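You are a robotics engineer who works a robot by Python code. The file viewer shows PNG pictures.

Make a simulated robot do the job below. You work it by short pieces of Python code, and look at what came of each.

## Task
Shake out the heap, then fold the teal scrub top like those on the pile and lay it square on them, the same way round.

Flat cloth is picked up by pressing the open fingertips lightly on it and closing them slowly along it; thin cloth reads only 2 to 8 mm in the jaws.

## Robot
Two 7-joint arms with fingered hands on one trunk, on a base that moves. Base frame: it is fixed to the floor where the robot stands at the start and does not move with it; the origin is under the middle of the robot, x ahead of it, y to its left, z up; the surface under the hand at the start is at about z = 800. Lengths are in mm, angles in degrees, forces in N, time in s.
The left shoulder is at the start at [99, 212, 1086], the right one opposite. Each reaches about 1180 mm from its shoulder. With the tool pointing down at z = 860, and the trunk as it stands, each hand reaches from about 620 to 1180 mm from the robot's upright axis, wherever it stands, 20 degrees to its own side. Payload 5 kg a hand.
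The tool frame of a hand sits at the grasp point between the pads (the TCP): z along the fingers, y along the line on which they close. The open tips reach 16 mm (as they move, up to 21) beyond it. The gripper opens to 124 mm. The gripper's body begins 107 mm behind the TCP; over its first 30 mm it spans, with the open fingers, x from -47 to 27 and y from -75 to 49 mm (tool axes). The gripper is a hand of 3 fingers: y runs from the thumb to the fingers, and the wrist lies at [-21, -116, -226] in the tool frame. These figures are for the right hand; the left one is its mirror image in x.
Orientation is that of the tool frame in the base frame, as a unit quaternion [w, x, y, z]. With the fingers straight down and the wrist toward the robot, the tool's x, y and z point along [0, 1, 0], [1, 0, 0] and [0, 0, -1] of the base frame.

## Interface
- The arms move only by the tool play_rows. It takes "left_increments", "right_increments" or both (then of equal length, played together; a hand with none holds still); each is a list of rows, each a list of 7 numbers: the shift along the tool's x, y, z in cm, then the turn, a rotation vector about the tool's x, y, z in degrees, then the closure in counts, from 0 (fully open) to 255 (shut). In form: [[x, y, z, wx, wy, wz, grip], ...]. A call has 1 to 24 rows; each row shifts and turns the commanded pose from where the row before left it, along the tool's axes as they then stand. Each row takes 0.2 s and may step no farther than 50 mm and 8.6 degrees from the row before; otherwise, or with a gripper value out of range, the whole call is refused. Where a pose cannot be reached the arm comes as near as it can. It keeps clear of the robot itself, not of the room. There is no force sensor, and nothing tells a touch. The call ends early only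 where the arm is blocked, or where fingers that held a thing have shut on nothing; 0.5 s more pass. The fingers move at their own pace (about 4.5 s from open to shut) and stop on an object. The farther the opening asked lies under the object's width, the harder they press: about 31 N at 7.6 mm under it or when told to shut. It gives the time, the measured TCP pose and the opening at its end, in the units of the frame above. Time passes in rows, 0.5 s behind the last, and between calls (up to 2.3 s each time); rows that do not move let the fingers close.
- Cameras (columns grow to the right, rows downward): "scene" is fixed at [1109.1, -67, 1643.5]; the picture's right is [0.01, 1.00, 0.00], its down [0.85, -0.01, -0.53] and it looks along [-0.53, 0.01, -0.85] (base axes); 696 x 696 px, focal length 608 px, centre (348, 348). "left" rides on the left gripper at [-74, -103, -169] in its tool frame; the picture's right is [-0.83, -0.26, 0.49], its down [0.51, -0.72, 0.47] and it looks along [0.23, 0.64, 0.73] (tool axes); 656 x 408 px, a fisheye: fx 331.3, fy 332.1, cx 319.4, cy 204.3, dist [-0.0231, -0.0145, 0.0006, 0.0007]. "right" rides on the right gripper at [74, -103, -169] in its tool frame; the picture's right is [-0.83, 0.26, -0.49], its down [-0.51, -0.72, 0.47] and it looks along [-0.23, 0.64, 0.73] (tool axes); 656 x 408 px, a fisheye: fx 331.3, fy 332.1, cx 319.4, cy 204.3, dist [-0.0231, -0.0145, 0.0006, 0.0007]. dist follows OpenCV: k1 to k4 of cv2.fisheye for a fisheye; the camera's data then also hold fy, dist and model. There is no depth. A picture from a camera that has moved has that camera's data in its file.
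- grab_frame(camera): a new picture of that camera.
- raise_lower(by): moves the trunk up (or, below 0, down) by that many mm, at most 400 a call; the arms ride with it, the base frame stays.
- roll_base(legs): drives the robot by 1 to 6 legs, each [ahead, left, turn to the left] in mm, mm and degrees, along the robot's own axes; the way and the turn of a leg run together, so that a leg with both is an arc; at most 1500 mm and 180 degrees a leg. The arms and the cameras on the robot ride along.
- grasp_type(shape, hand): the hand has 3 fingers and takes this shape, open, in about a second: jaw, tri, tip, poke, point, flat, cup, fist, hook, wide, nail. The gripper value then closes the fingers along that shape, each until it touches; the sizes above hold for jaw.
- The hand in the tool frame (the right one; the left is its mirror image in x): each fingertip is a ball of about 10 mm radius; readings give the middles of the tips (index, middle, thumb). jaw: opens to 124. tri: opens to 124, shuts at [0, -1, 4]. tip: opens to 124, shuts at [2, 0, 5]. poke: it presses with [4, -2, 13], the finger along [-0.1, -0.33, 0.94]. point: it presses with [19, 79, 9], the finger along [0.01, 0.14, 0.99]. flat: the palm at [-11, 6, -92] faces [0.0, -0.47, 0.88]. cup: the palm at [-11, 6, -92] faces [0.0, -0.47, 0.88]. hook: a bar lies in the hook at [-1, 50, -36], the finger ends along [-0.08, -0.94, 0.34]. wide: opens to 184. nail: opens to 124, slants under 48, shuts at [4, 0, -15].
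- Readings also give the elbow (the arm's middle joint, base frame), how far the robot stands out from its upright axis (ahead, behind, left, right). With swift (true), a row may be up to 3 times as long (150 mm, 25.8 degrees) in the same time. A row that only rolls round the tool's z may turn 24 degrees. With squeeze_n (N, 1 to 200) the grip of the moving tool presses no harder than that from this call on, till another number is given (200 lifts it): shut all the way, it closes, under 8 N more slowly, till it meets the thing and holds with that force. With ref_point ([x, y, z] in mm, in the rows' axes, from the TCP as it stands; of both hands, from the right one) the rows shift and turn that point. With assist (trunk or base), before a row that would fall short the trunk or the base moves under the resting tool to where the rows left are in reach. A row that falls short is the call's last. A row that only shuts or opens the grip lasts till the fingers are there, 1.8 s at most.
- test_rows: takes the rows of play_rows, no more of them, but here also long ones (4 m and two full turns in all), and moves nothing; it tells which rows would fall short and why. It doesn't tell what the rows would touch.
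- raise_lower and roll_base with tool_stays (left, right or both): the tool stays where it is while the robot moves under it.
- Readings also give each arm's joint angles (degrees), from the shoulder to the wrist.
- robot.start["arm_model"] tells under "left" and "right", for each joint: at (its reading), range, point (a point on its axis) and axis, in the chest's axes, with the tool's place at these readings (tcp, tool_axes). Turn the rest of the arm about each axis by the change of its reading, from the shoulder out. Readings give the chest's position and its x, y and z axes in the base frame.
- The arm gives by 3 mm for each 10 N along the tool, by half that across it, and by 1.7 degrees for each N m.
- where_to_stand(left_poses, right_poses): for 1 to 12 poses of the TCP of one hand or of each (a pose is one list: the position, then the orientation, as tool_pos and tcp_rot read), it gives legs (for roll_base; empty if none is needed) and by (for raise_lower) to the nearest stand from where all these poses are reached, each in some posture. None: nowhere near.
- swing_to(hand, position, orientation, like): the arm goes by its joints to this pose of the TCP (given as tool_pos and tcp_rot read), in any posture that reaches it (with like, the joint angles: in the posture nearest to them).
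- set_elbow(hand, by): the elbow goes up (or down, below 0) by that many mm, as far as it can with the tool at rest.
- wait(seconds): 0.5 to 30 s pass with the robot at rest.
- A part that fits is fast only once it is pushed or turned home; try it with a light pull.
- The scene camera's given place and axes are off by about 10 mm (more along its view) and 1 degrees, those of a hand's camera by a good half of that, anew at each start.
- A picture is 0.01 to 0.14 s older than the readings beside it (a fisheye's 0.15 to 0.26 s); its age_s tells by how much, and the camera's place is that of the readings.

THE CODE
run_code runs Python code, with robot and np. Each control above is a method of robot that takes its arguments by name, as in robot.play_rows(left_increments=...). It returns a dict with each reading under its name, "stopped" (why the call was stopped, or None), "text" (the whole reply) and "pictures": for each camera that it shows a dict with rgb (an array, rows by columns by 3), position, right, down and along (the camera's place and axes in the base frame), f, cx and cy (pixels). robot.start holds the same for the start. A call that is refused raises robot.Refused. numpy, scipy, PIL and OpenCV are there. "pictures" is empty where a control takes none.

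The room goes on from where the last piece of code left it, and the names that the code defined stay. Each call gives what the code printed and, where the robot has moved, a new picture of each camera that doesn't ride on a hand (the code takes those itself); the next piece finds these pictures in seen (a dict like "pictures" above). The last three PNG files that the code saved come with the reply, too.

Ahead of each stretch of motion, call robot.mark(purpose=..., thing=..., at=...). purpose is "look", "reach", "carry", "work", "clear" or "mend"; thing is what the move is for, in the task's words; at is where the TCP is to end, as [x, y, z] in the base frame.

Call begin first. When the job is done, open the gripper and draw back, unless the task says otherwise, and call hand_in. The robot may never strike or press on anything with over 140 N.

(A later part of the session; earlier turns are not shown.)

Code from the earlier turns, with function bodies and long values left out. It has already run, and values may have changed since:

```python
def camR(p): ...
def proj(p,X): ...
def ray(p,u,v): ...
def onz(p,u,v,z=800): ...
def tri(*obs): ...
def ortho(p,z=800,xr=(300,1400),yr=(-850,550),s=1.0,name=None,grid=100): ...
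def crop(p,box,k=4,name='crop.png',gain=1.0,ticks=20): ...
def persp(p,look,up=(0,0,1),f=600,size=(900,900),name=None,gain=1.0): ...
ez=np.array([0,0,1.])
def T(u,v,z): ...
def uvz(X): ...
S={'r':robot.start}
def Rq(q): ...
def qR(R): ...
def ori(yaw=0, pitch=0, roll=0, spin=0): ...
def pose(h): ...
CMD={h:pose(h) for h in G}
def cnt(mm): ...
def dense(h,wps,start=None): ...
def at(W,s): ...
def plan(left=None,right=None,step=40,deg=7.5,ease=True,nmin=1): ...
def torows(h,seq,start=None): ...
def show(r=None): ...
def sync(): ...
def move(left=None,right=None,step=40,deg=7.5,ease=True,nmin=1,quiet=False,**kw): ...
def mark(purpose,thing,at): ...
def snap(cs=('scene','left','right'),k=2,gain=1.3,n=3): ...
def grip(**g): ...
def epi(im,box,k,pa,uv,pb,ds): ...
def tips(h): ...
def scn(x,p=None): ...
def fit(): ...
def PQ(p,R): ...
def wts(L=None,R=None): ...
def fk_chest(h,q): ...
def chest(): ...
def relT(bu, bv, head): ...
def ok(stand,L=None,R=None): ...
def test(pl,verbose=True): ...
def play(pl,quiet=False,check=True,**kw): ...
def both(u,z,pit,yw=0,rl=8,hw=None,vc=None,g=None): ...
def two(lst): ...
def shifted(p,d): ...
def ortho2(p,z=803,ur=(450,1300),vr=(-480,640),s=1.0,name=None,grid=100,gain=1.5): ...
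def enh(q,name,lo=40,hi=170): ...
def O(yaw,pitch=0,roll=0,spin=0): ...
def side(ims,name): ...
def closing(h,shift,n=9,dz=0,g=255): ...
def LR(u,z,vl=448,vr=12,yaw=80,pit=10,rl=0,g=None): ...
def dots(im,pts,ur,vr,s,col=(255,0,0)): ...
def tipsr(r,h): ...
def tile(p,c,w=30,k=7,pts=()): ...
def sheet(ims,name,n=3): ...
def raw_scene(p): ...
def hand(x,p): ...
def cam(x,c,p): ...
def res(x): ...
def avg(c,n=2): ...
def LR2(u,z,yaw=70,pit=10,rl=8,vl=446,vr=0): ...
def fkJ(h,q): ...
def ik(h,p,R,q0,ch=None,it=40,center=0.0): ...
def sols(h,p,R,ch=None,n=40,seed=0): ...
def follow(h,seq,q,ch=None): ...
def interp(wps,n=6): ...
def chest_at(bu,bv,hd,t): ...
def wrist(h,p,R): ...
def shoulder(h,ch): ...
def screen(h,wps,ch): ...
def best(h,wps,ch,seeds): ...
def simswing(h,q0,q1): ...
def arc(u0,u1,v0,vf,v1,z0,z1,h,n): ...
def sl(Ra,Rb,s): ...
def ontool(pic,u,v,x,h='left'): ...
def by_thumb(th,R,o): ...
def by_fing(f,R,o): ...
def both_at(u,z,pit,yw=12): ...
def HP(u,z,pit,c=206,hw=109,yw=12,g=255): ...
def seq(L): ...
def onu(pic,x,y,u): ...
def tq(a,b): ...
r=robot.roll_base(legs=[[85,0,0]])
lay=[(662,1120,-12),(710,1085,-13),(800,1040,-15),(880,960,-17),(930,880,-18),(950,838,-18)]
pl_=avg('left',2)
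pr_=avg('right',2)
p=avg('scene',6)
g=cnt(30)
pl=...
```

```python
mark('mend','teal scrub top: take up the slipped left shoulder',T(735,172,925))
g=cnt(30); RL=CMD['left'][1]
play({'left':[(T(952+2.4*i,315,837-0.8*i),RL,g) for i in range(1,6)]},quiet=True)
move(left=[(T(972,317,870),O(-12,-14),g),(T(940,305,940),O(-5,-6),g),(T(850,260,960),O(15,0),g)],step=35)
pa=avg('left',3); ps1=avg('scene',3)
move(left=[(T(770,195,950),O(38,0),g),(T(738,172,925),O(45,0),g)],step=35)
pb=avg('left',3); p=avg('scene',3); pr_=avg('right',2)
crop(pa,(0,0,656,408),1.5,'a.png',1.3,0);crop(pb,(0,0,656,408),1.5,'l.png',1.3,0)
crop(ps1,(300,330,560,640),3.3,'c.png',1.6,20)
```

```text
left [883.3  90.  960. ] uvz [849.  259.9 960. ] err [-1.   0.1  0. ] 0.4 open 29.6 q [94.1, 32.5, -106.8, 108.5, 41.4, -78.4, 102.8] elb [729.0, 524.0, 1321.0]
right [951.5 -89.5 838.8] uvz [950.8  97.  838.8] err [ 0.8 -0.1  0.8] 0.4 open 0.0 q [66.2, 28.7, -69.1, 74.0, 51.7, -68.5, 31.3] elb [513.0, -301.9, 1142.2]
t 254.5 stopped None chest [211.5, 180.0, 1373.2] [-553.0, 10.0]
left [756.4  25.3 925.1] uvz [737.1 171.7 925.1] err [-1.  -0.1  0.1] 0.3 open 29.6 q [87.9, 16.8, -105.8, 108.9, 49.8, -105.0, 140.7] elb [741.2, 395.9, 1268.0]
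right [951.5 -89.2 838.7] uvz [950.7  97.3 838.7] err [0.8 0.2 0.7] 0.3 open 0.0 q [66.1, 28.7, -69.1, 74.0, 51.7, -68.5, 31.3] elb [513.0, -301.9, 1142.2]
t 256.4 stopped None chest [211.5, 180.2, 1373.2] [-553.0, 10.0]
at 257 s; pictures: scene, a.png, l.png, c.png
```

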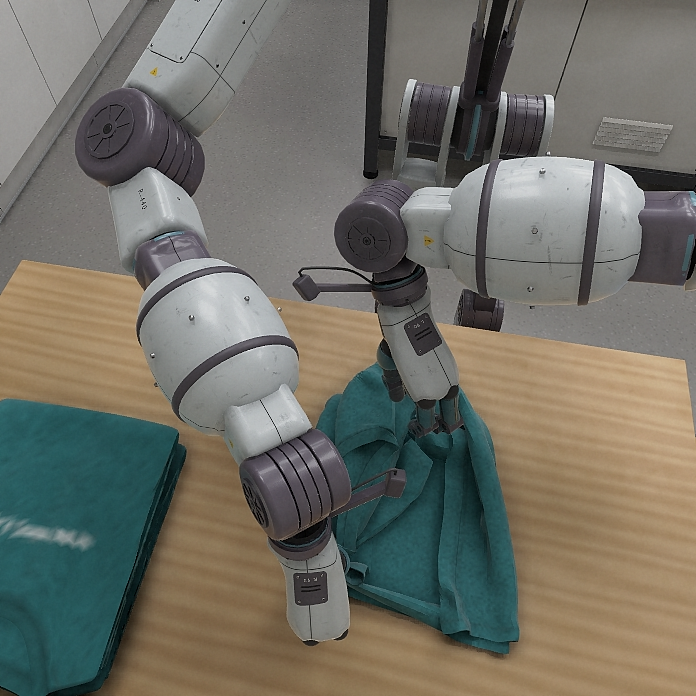

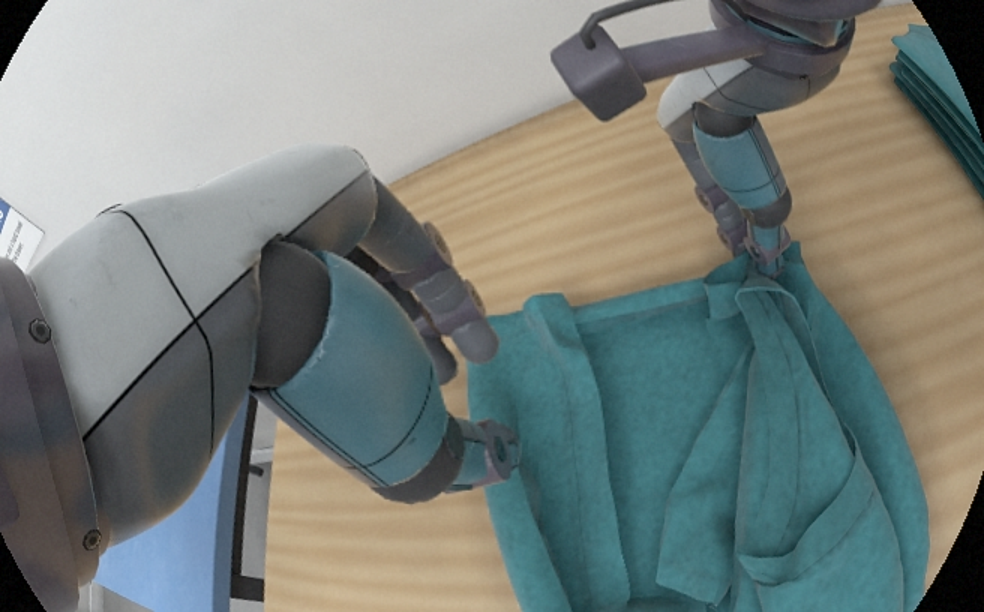

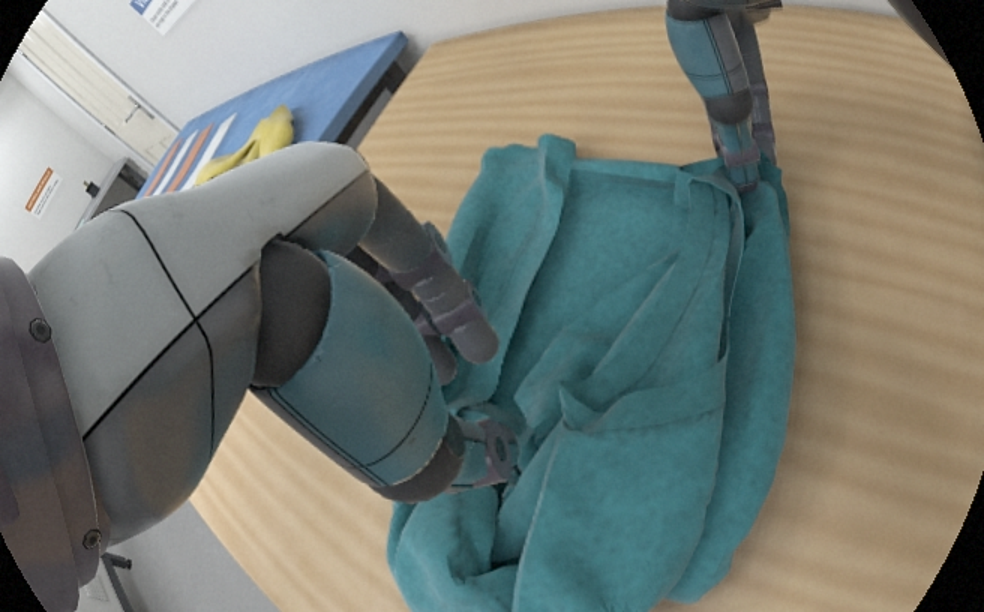

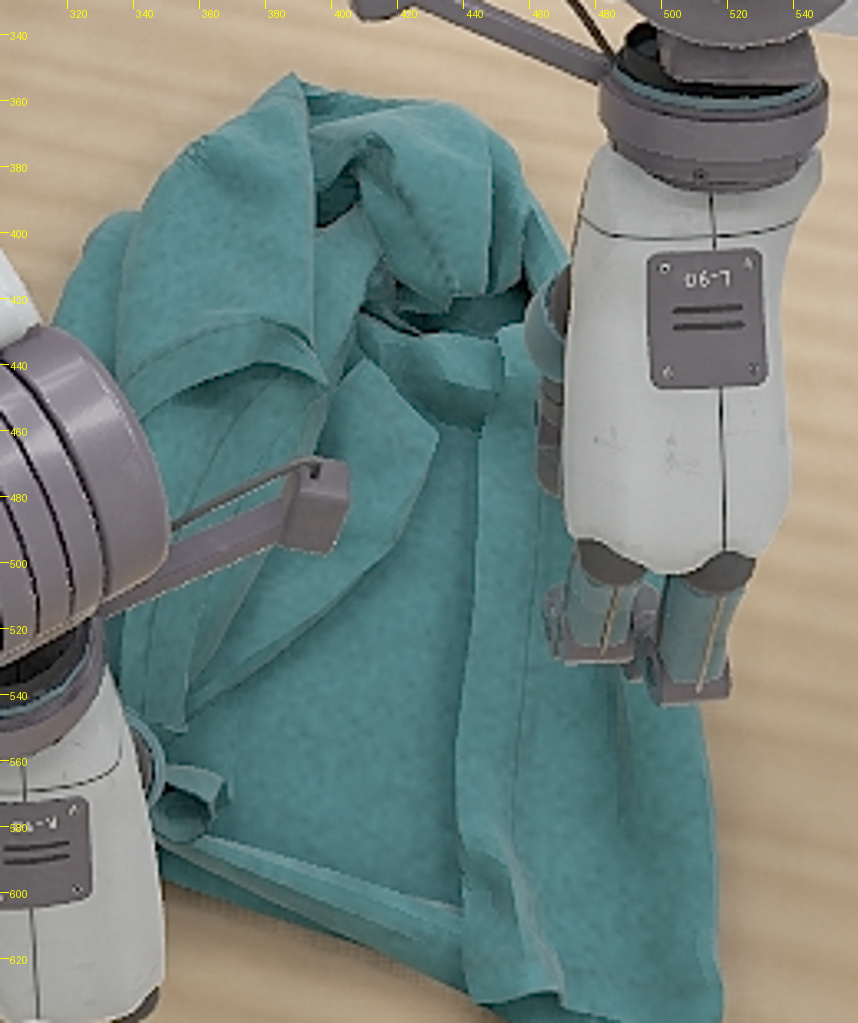

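```python
crop(pa,(420,320,600,408),6,'a.png',1.5,10);crop(pb,(320,200,500,408),5,'l.png',1.5,10)
crop(ps1,(350,400,450,480),10,'c.png',1.6,10)
```

```text
at 257 s; pictures: a.png, l.png, c.png
```

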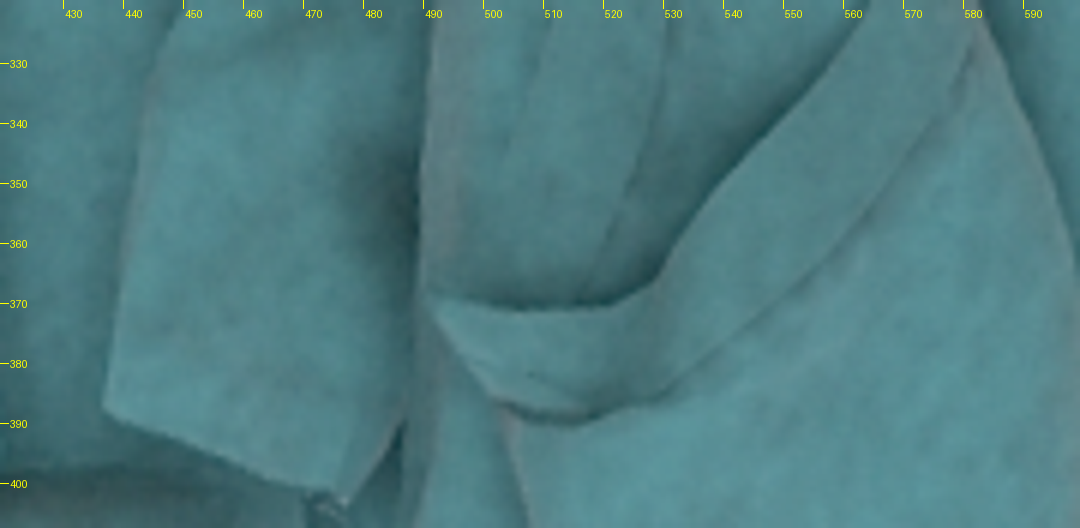

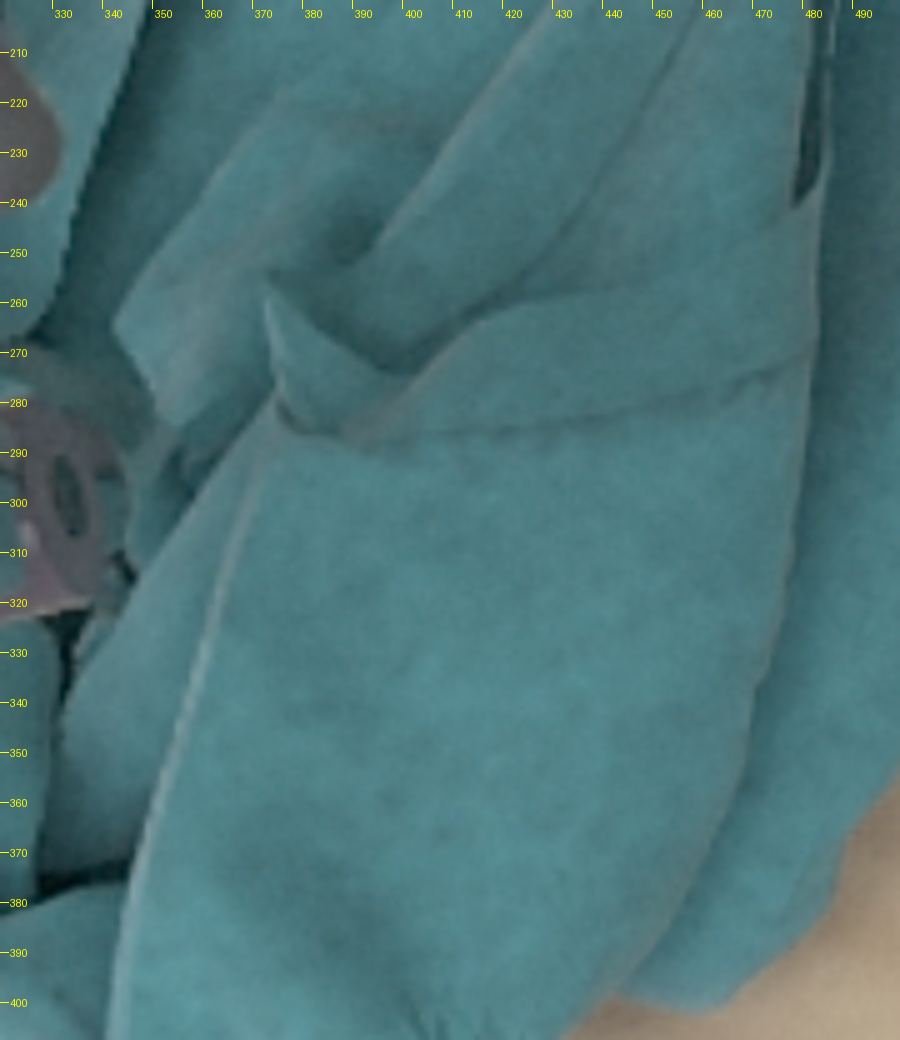

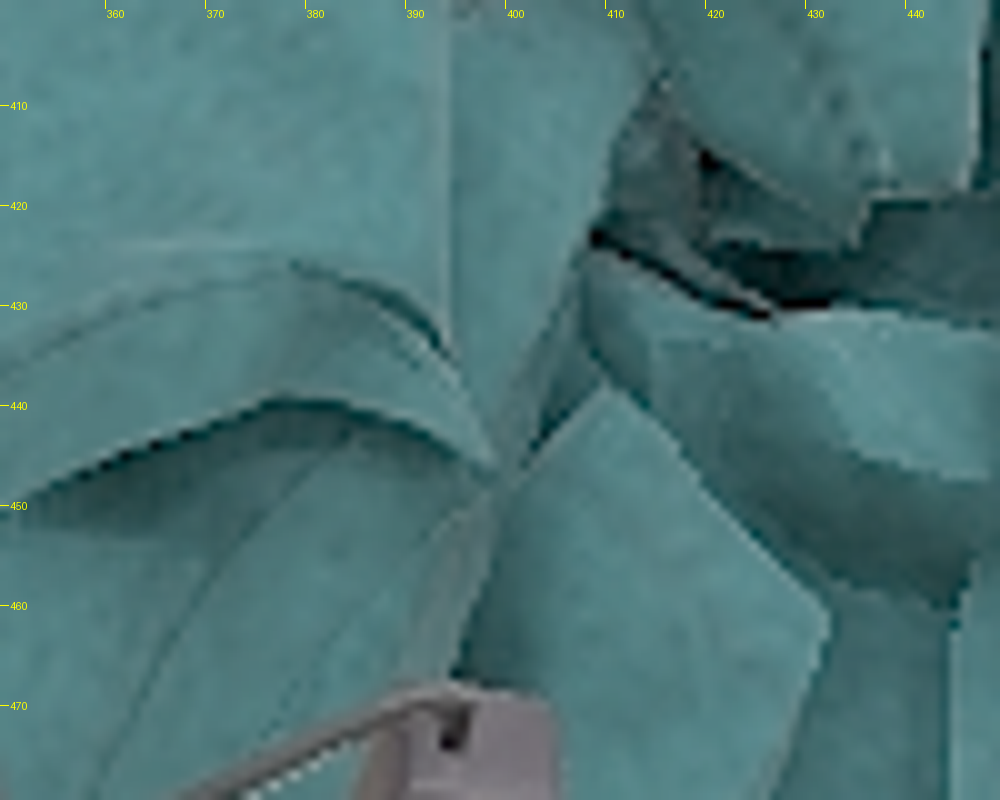

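```python
def t3(*o):
    X,e=tri(*o); return uvz(X),e
print('neck pt',t3((ps1,399,447),(pa,490,368),(pb,373,255)))
print('band end',t3((ps1,394.5,435),(pa,503,386),(pb,375,281)))
print('sleeve c1',t3((ps1,432.5,461),(pa,437,388),(pb,342,265)))
print('sleeve c2',t3((ps1,410,438),(pa,477,403),(pb,353,285)))
print('band mid',t3((ps1,377,439),(pa,528,366),(pb,401,274)))
seam=[(371,292),(366,308),(362,325),(357,342),(352,358),(347,375)]
for y in (430,420,410,400,390):
    best_=min((tri((ps1,394.3,y),(pb,*np.array(a)+(np.array(b)-a)*s)) for a,b in zip(seam,seam[1:]) for s in np.linspace(0,1,10)),key=lambda r:sum(r[1]))
    print(y,uvz(best_[0]),best_[1])
edge=[(373,280),(360,295),(348,312),(333,340)]
for px in ((403,435),(407,427),(410,418),(414,408)):
    best_=min((tri((ps1,*px),(pb,*np.array(a)+(np.array(b)-a)*s)) for a,b in zip(edge,edge[1:]) for s in np.linspace(0,1,10)),key=lambda r:sum(r[1]))
    print(px,uvz(best_[0]),best_[1])
```

```text
neck pt (array([766.4, 167.2, 861.7]), [2.3, 2.7, 0.5])
band end (array([748.1, 159. , 857.4]), [2.5, 3.0, 0.9])
sleeve c1 (array([759.8, 218.5, 816.7]), [2.2, 2.6, 0.7])
sleeve c2 (array([740.8, 182.2, 844. ]), [3.1, 2.3, 0.9])
band mid (array([758.7, 137.3, 860.9]), [3.9, 2.8, 1.7])
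430 [738.7 156.7 858.1] [1.6, 1.6]
420 [728.4 153.4 866.2] [0.0, 0.0]
410 [712.6 151.4 865.3] [0.1, 0.1]
400 [696.4 149.4 864.8] [0.0, 0.0]
390 [680.6 147.3 865.3] [0.1, 0.1]
(403, 435) [740.6 168.8 847.6] [0.0, 0.0]
(407, 427) [728.  172.7 848.4] [0.3, 0.3]
(410, 418) [713.9 175.2 849.6] [0.4, 0.4]
(414, 408) [693.4 179.8 843.6] [0.2, 0.2]
at 257 s; pictures: none, as the robot has not moved
```

```python
RN=O(50,0); g=cnt(30)
pl=plan(left=[(T(746,159,885),RN,g),(T(746,158,854),RN,g)],step=20)
if not test(pl):
    RN=O(45,0); pl=plan(left=[(T(746,159,885),RN,g),(T(746,158,854),RN,g)],step=20)
mark('mend','teal scrub top: take up the slipped left shoulder',T(746,158,854))
play(pl)
pb=avg('left',2); crop(pb,(220,140,500,408),3.5,'a.png',1.5,20)
print([uvz(t) for t in tips('left')])
```

```text
every row is in reach
left [761.7   9.9 854. ] uvz [745.3 157.7 854. ] err [-0.8 -0.2 -0. ] 0.2 open 29.6 q [82.8, 13.0, -107.9, 100.3, 47.5, -102.8, 144.1] elb [729.9, 367.1, 1224.0]
right [951.5 -89.7 839. ] uvz [950.8  96.8 839. ] err [ 0.8 -0.3  1. ] 0.4 open 0.0 q [66.2, 28.7, -69.1, 74.0, 51.7, -68.6, 31.3] elb [513.0, -301.9, 1142.2]
t 258.3 stopped None chest [211.5, 179.9, 1373.1] [-553.0, 10.0]
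[array([767.2, 171. , 849.9]), array([749.7, 186.9, 848.8]), array([728.9, 137.7, 849.8])]
at 259 s; pictures: scene, a.png
```

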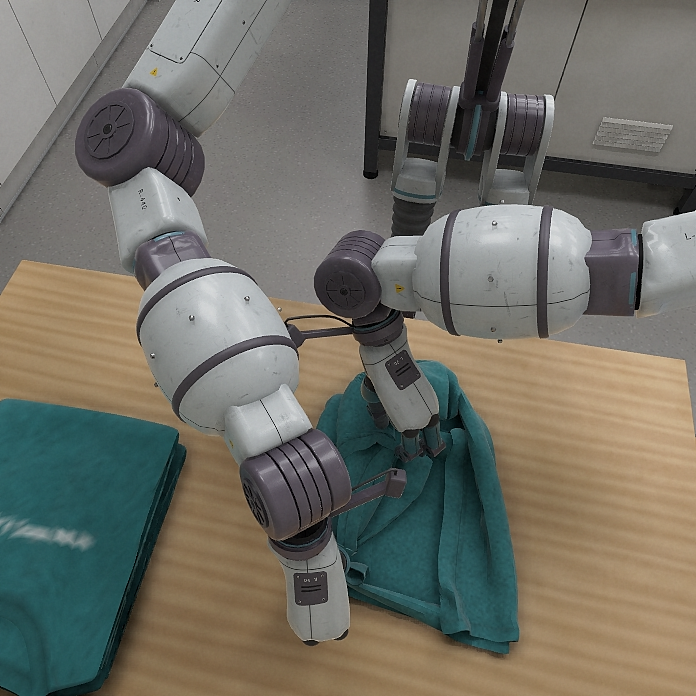

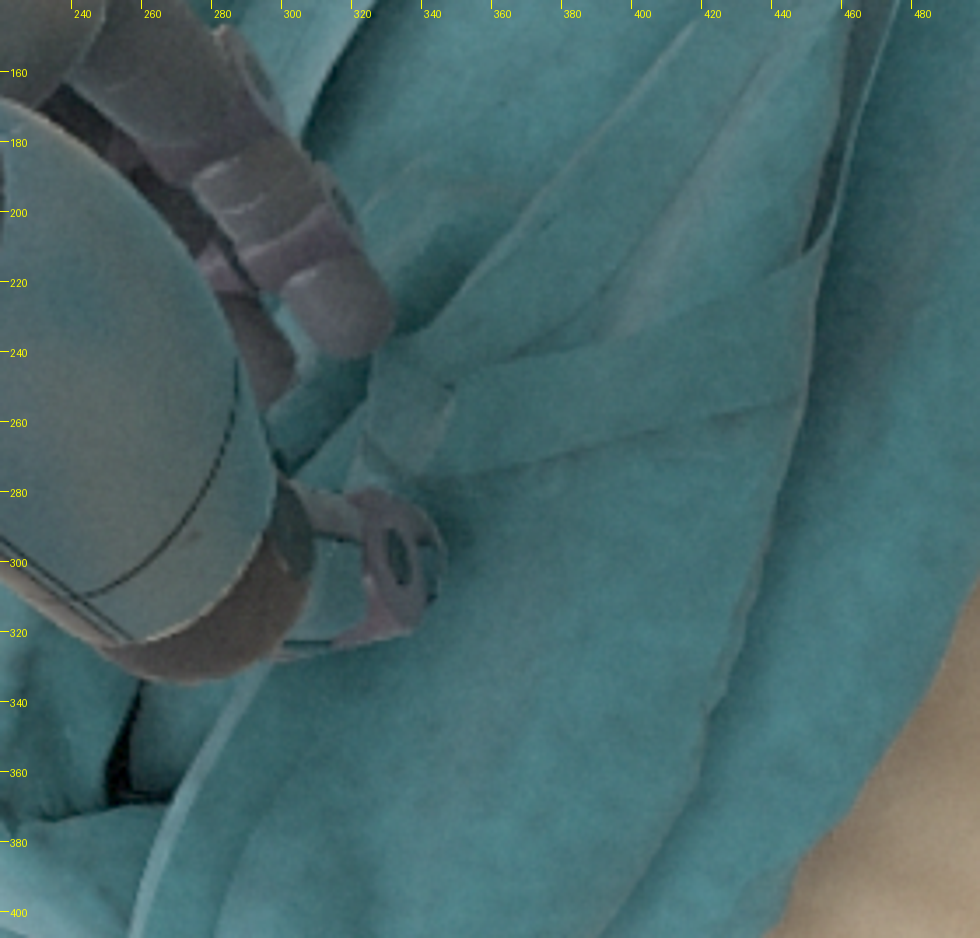

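```python
yh=RN.apply([0,1,0]); p0=CMD['left'][0]; g=cnt(46)
play({'left':[(p0+yh*8*min(1,i/3),RN,g) for i in range(1,4)]+[(p0+yh*8-ez*3,RN,g)]})
pb=avg('left',2); crop(pb,(220,140,500,408),3.5,'a.png',1.5,20)
print([uvz(t) for t in tips('left')])
```

```text
left [767.8  14.4 851.2] uvz [750.4 163.3 851.2] err [-0.9 -0.7  0.2] 0.3 open 46.2 q [82.7, 13.6, -107.9, 99.9, 47.1, -102.2, 143.4] elb [730.0, 371.8, 1222.9]
right [951.5 -89.6 838.8] uvz [950.8  96.9 838.8] err [ 0.8 -0.2  0.8] 0.4 open 0.0 q [66.2, 28.7, -69.1, 74.1, 51.7, -68.6, 31.4] elb [513.0, -301.9, 1142.2]
t 261.1 stopped None chest [211.6, 179.8, 1373.1] [-553.0, 10.0]
[array([777.4, 182.6, 846.4]), array([760.3, 198.9, 846.6]), array([729.1, 137.4, 847.1])]
at 261 s; pictures: scene, a.png
```

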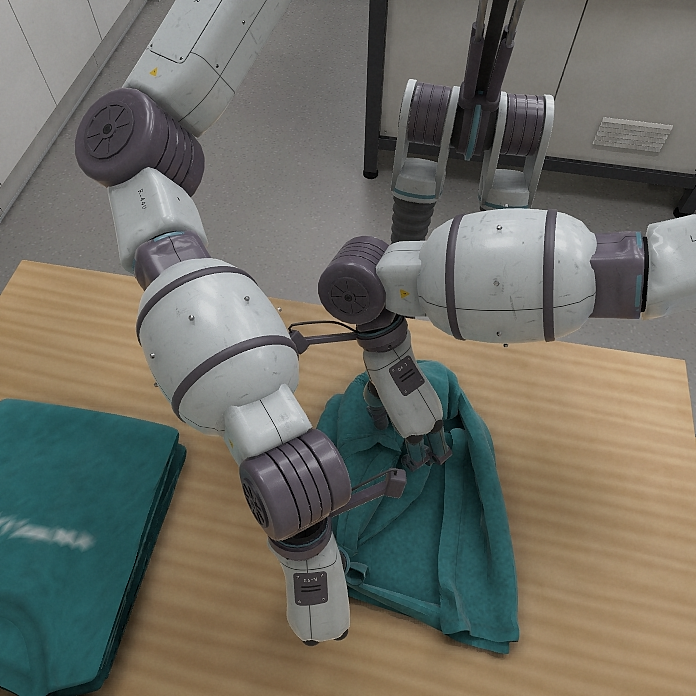

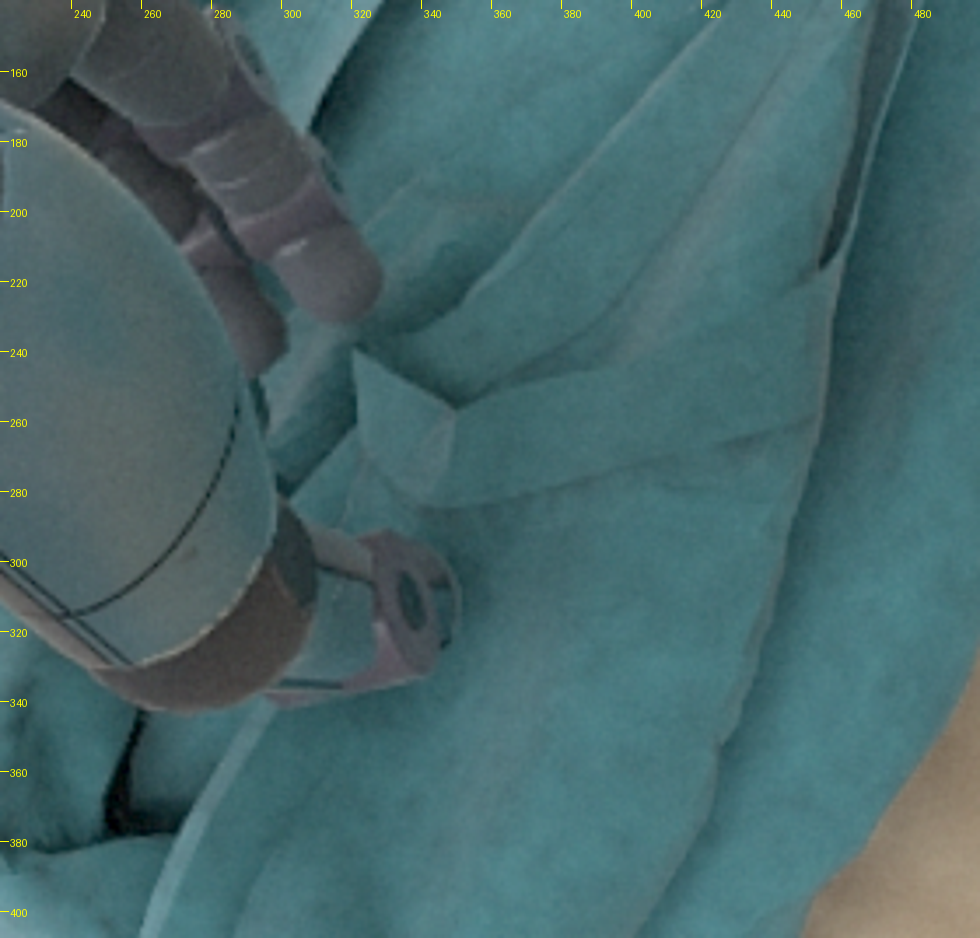

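```python
play({'left':closing('left',-yh*11,10,-1)},quiet=True)
move(left=[(T(746,160,880),RN,255),(T(756,172,915),O(45,0),255)],step=18)
pb=avg('left',2); crop(pb,(0,0,656,408),1.5,'l.png',1.3,0)
p=avg('scene',2); crop(p,(300,330,560,640),3.3,'c.png',1.6,20)
```

```text
left [774.7  21.1 914.7] uvz [755.8 171.2 914.7] err [-0.3 -0.8 -0.3] 0.3 open 0.0 q [87.1, 16.6, -105.6, 105.8, 49.0, -103.2, 138.6] elb [740.0, 394.9, 1262.9]
right [951.3 -89.6 838.5] uvz [950.6  96.9 838.5] err [ 0.6 -0.2  0.5] 0.3 open 0.0 q [66.0, 28.6, -69.2, 73.8, 51.7, -68.5, 31.3] elb [513.0, -300.9, 1143.0]
t 265.3 stopped None chest [210.9, 179.8, 1373.7] [-553.0, 10.0]
at 265 s; pictures: scene, l.png, c.png
```

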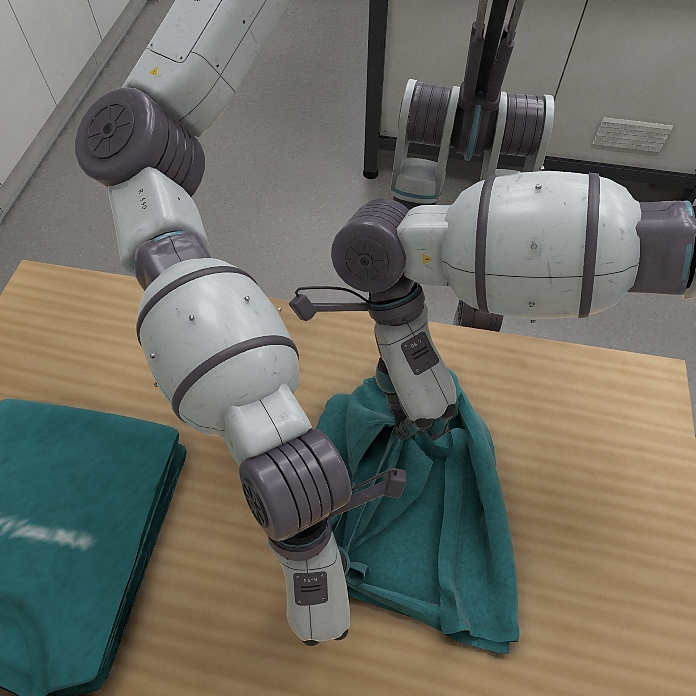

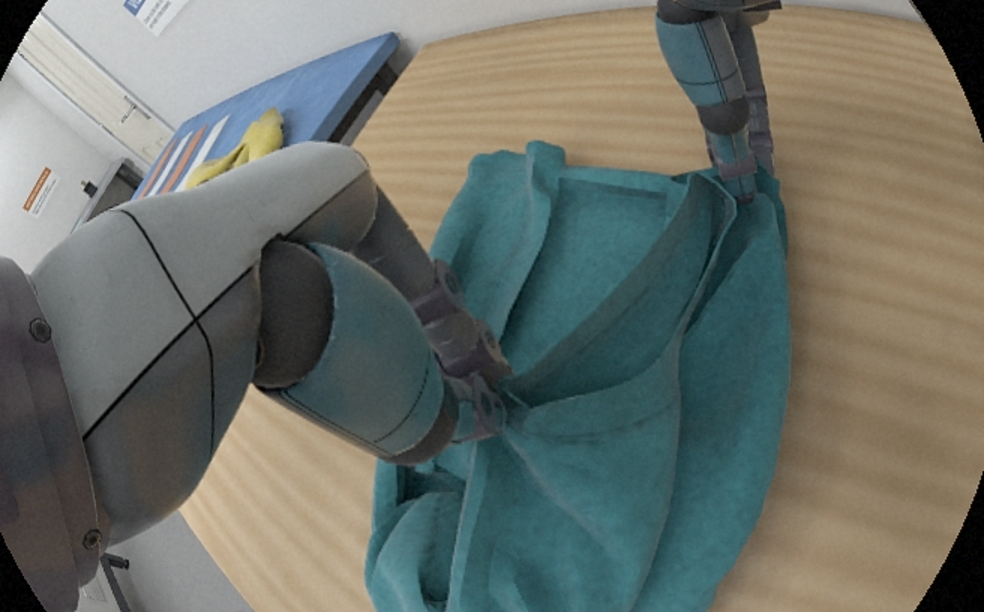

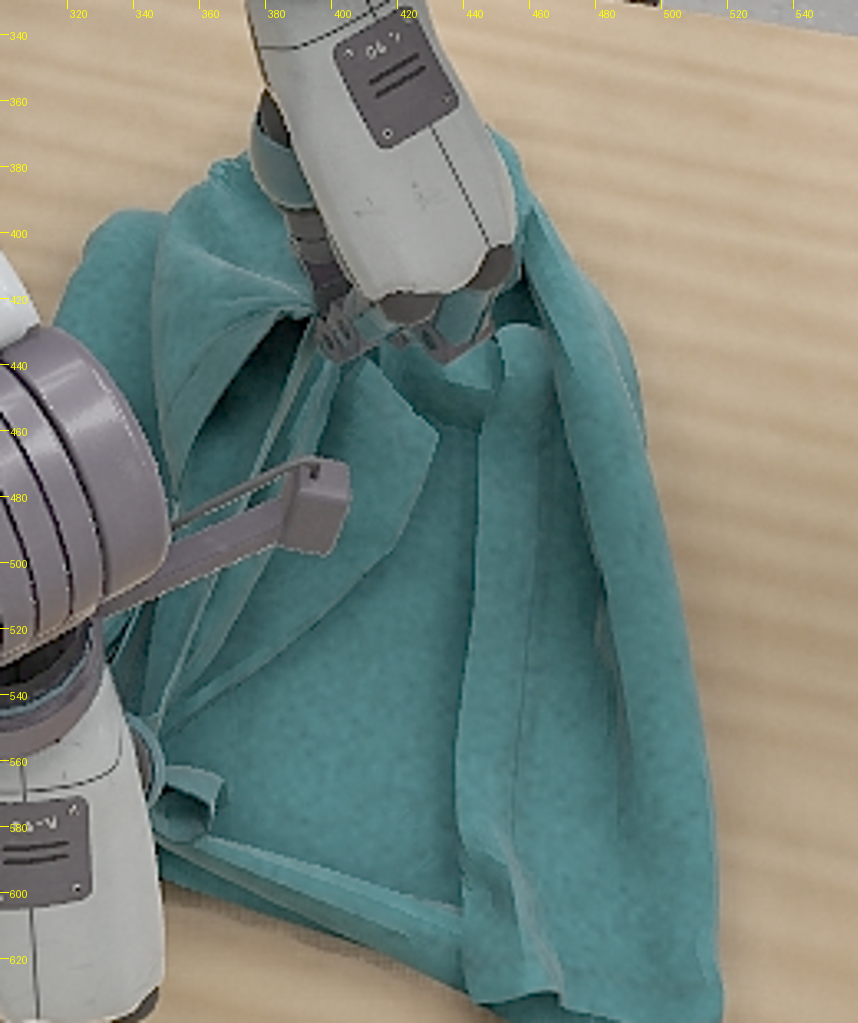

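```python
mark('mend','teal scrub top: bring the left shoulder to its corner',T(960,300,850))
move(left=[(T(800,212,948),O(30,-2),255),(T(865,255,935),O(10,-6),255),(T(925,278,905),O(-6,-10),255)],step=22)
pb=avg('left',2); crop(pb,(0,0,656,408),1.5,'l.png',1.3,0)
pr_=avg('right',2); crop(pr_,(0,0,656,408),1.5,'r.png',1.3,0)
p=avg('scene',2); crop(p,(300,330,560,640),3.3,'c.png',1.6,20)
```

```text
left [961.3  92.  906.1] uvz [925.1 277.  906.1] err [-0.1 -1.   1.1] 0.3 open 0.0 q [94.4, 30.7, -110.2, 89.1, 58.6, -53.7, 68.1] elb [733.0, 508.9, 1321.0]
right [951.5 -89.6 839.2] uvz [950.8  96.9 839.2] err [ 0.8 -0.2  1.2] 0.4 open 0.0 q [66.2, 28.7, -69.1, 74.0, 51.7, -68.5, 31.3] elb [513.0, -302.1, 1142.0]
t 268.2 stopped None chest [211.2, 180.0, 1373.3] [-553.0, 10.0]
at 270 s; pictures: scene, l.png, r.png, c.png
```

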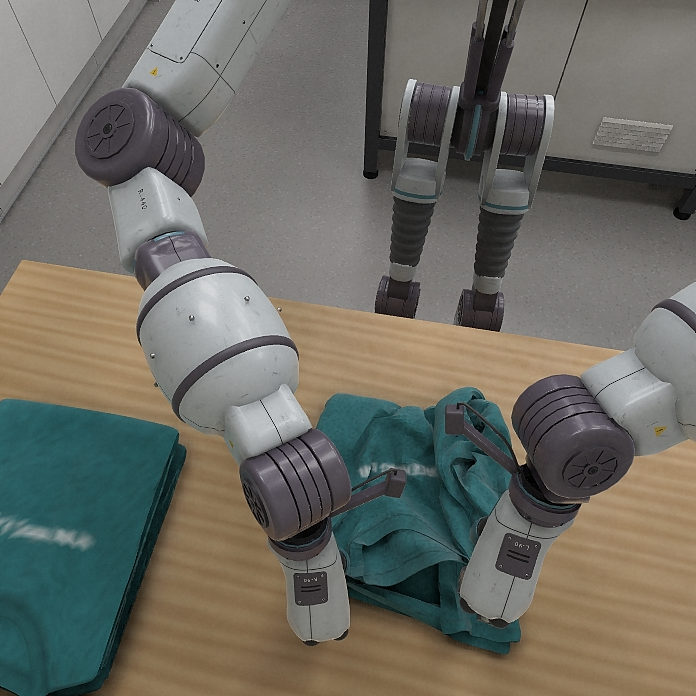

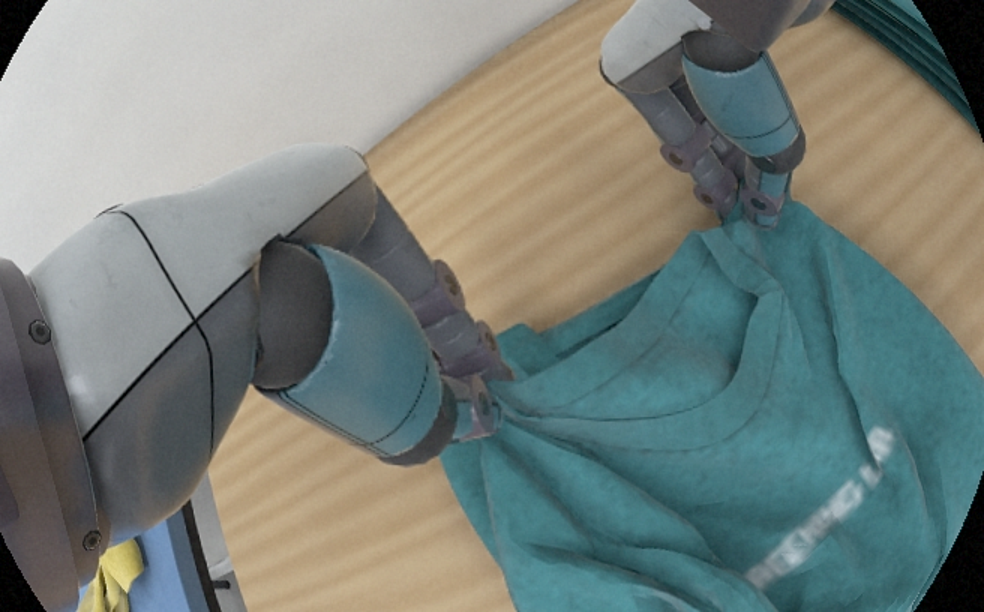

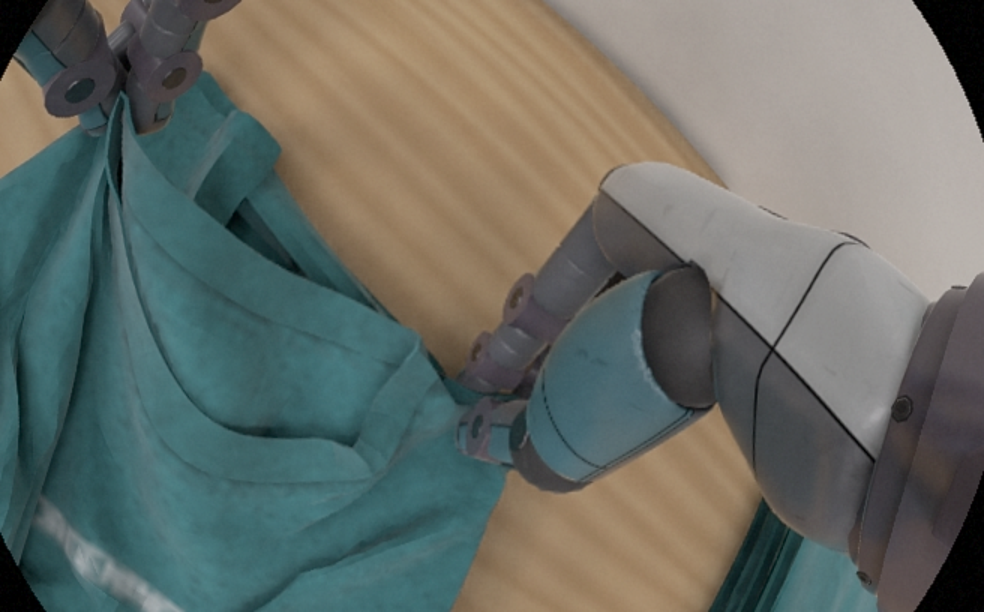

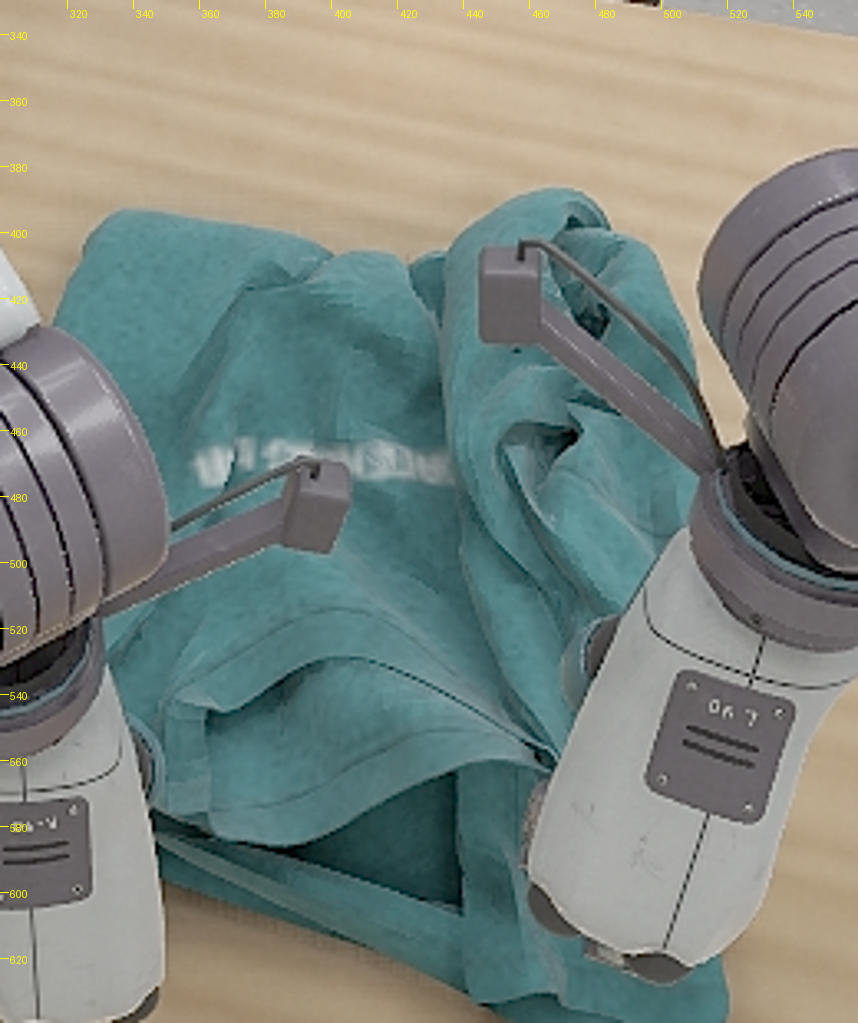

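```python
up=dict(left=[(T(860,240,1005),O(-35,-5),255),(T(818,208,1083),O(-55,0),255)],right=[(T(937,97,885),O(35,-12),255),(T(920,97,925),O(50,-8),255)])
pl=plan(**up,step=25); print(len(pl['left']),test(pl))
dn=dict(left=[(T(900,255,985),O(-50,-3),255),(T(950,295,890),O(-35,-8),255),(T(965,305,850),O(-30,-10),255)],right=[(T(940,97,875),O(35,-12),255),(T(950,97,845),O(18,-16),255),(T(951,97,838),O(12,-18),255)])
print(test(plan(left=up['left']+dn['left'],right=up['right']+dn['right'],step=30)))
```

```text
every row is in reach
10 True
every row is in reach
True
at 272 s; pictures: scene
```

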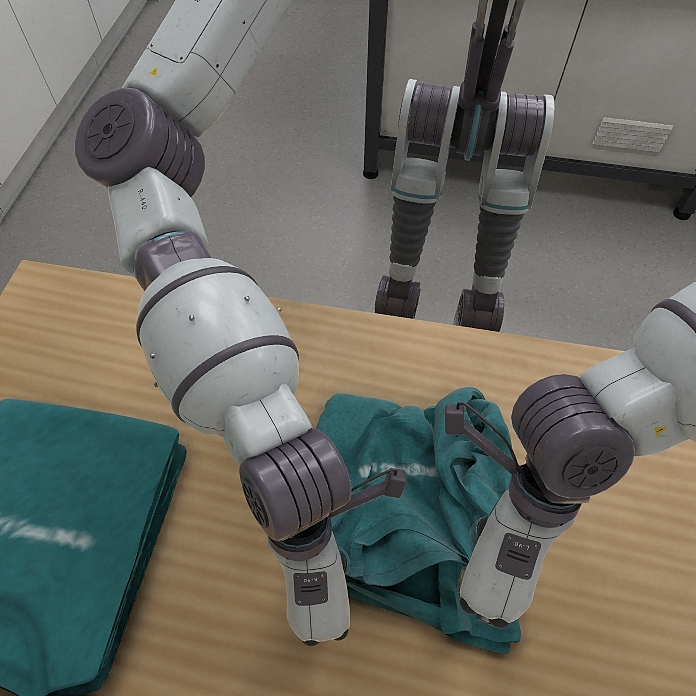

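```python
mark('mend','teal scrub top: lift the left shoulder so its sleeve hangs behind',T(818,208,1083))
play(pl)
pb=avg('left',2); crop(pb,(0,0,656,408),1.5,'l.png',1.3,0)
pr_=avg('right',2); crop(pr_,(0,0,656,408),1.5,'r.png',1.3,0)
p=avg('scene',2); crop(p,(300,330,560,660),3.2,'c.png',1.6,20)
```

```text
left [ 842.6   44.9 1082.5] uvz [ 817.8  207.7 1082.5] err [-0.2 -0.3 -0.5] 0.3 open 0.0 q [107.1, 39.3, -107.6, 109.5, 78.4, -40.6, 21.7] elb [710.0, 577.1, 1413.0]
right [922.  -83.5 926.2] uvz [920.7  97.2 926.2] err [0.7 0.  1.2] 0.2 open 0.0 q [68.4, 37.4, -67.7, 86.1, 69.3, -61.7, -7.3] elb [479.1, -360.0, 1176.0]
t 274.0 stopped None chest [211.5, 180.1, 1373.5] [-553.0, 10.0]
at 275 s; pictures: scene, l.png, r.png, c.png
```

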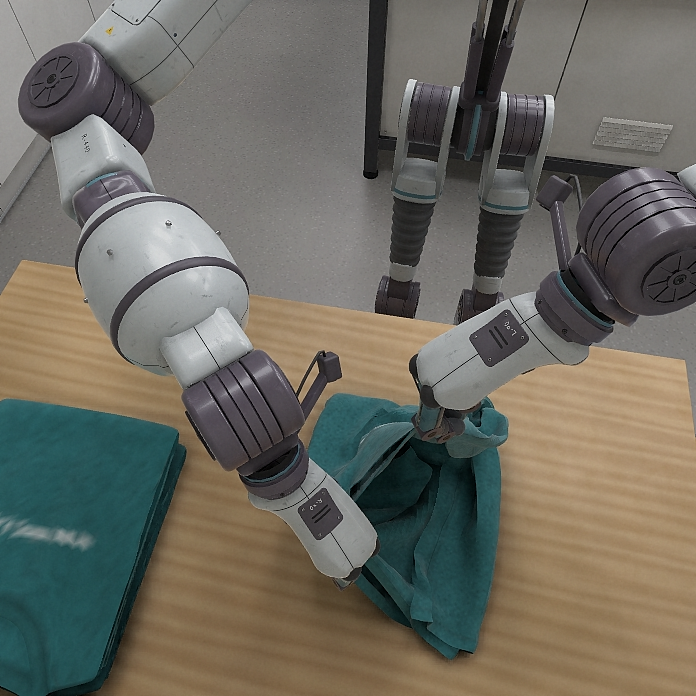

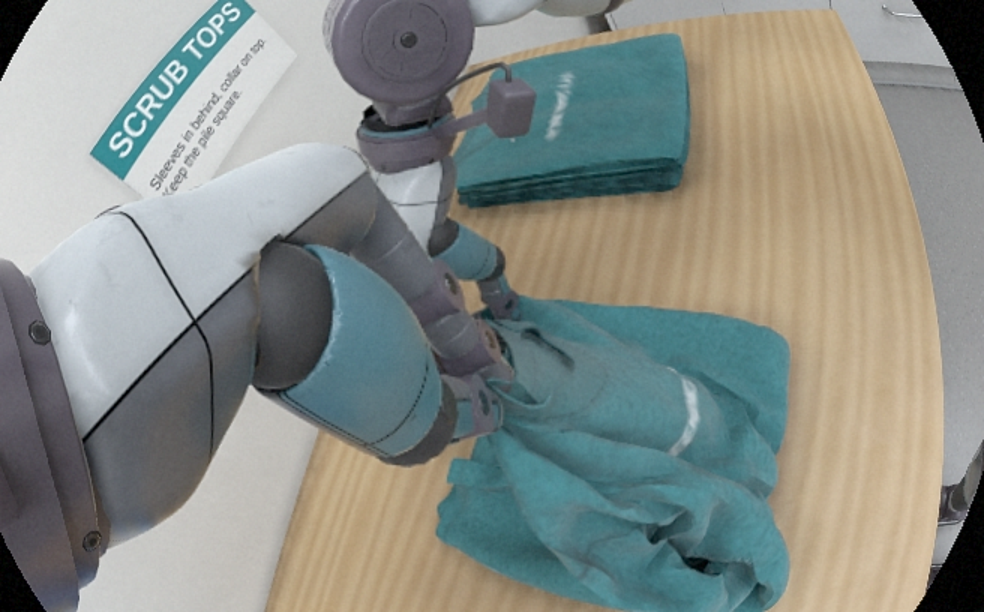

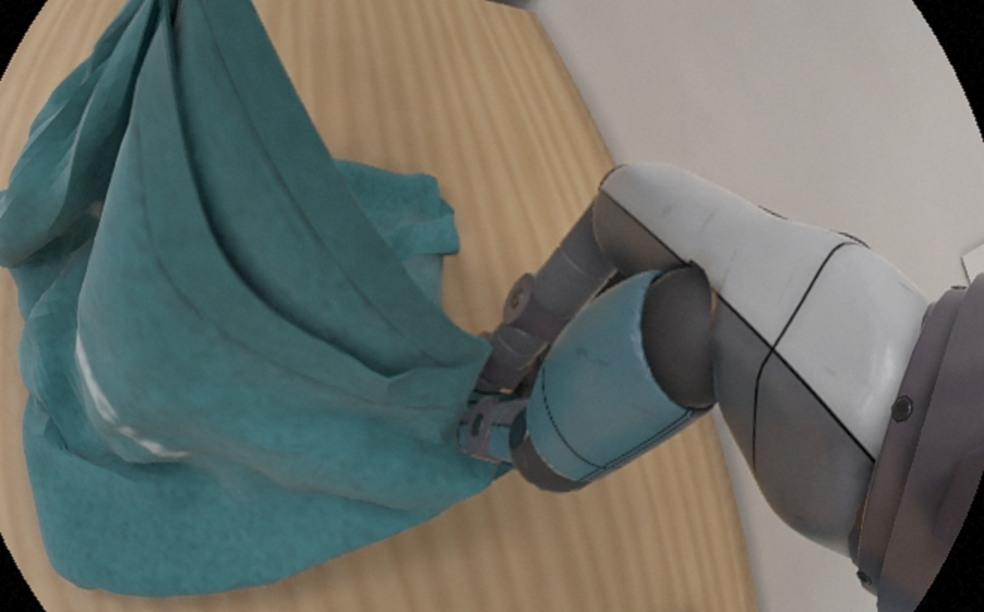

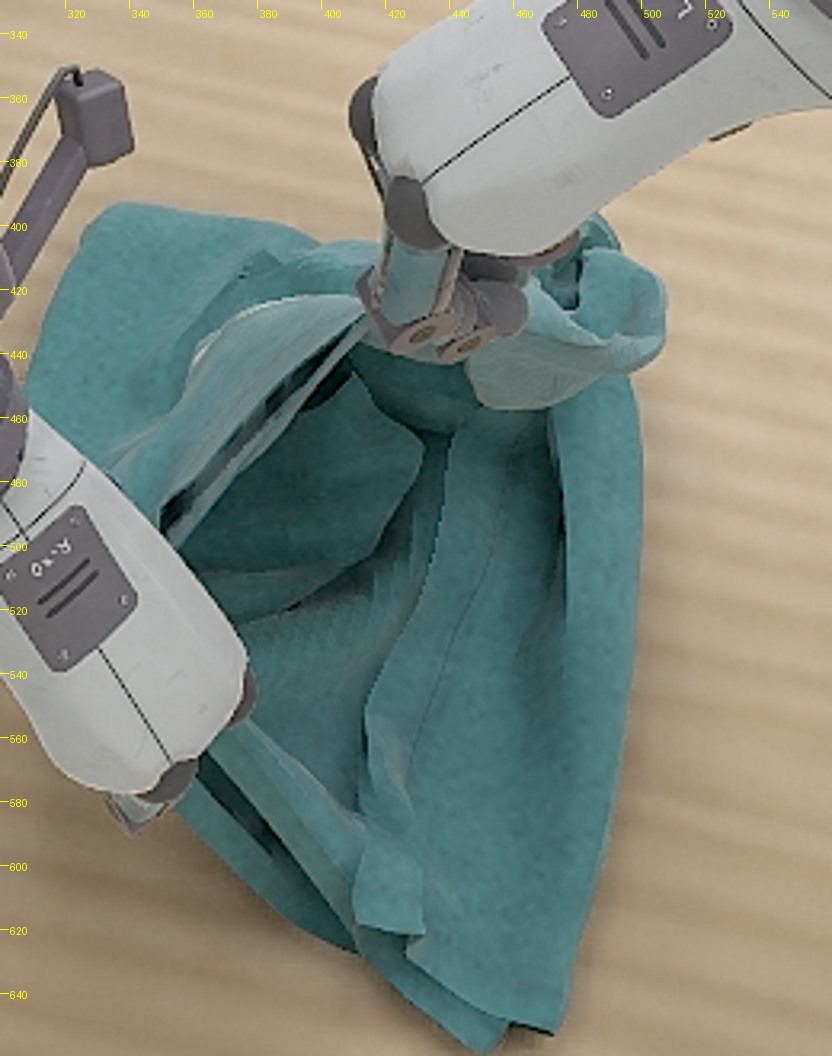

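```python
pb=avg('left',5); crop(pb,(300,220,560,408),4.4,'l.png',1.5,10)
p=avg('scene',5); crop(p,(400,370,530,490),8,'c.png',1.6,10)
pr_=avg('right',4); crop(pr_,(0,0,200,260),4,'r.png',1.5,20)
```

```text
at 275 s; pictures: l.png, c.png, r.png
```

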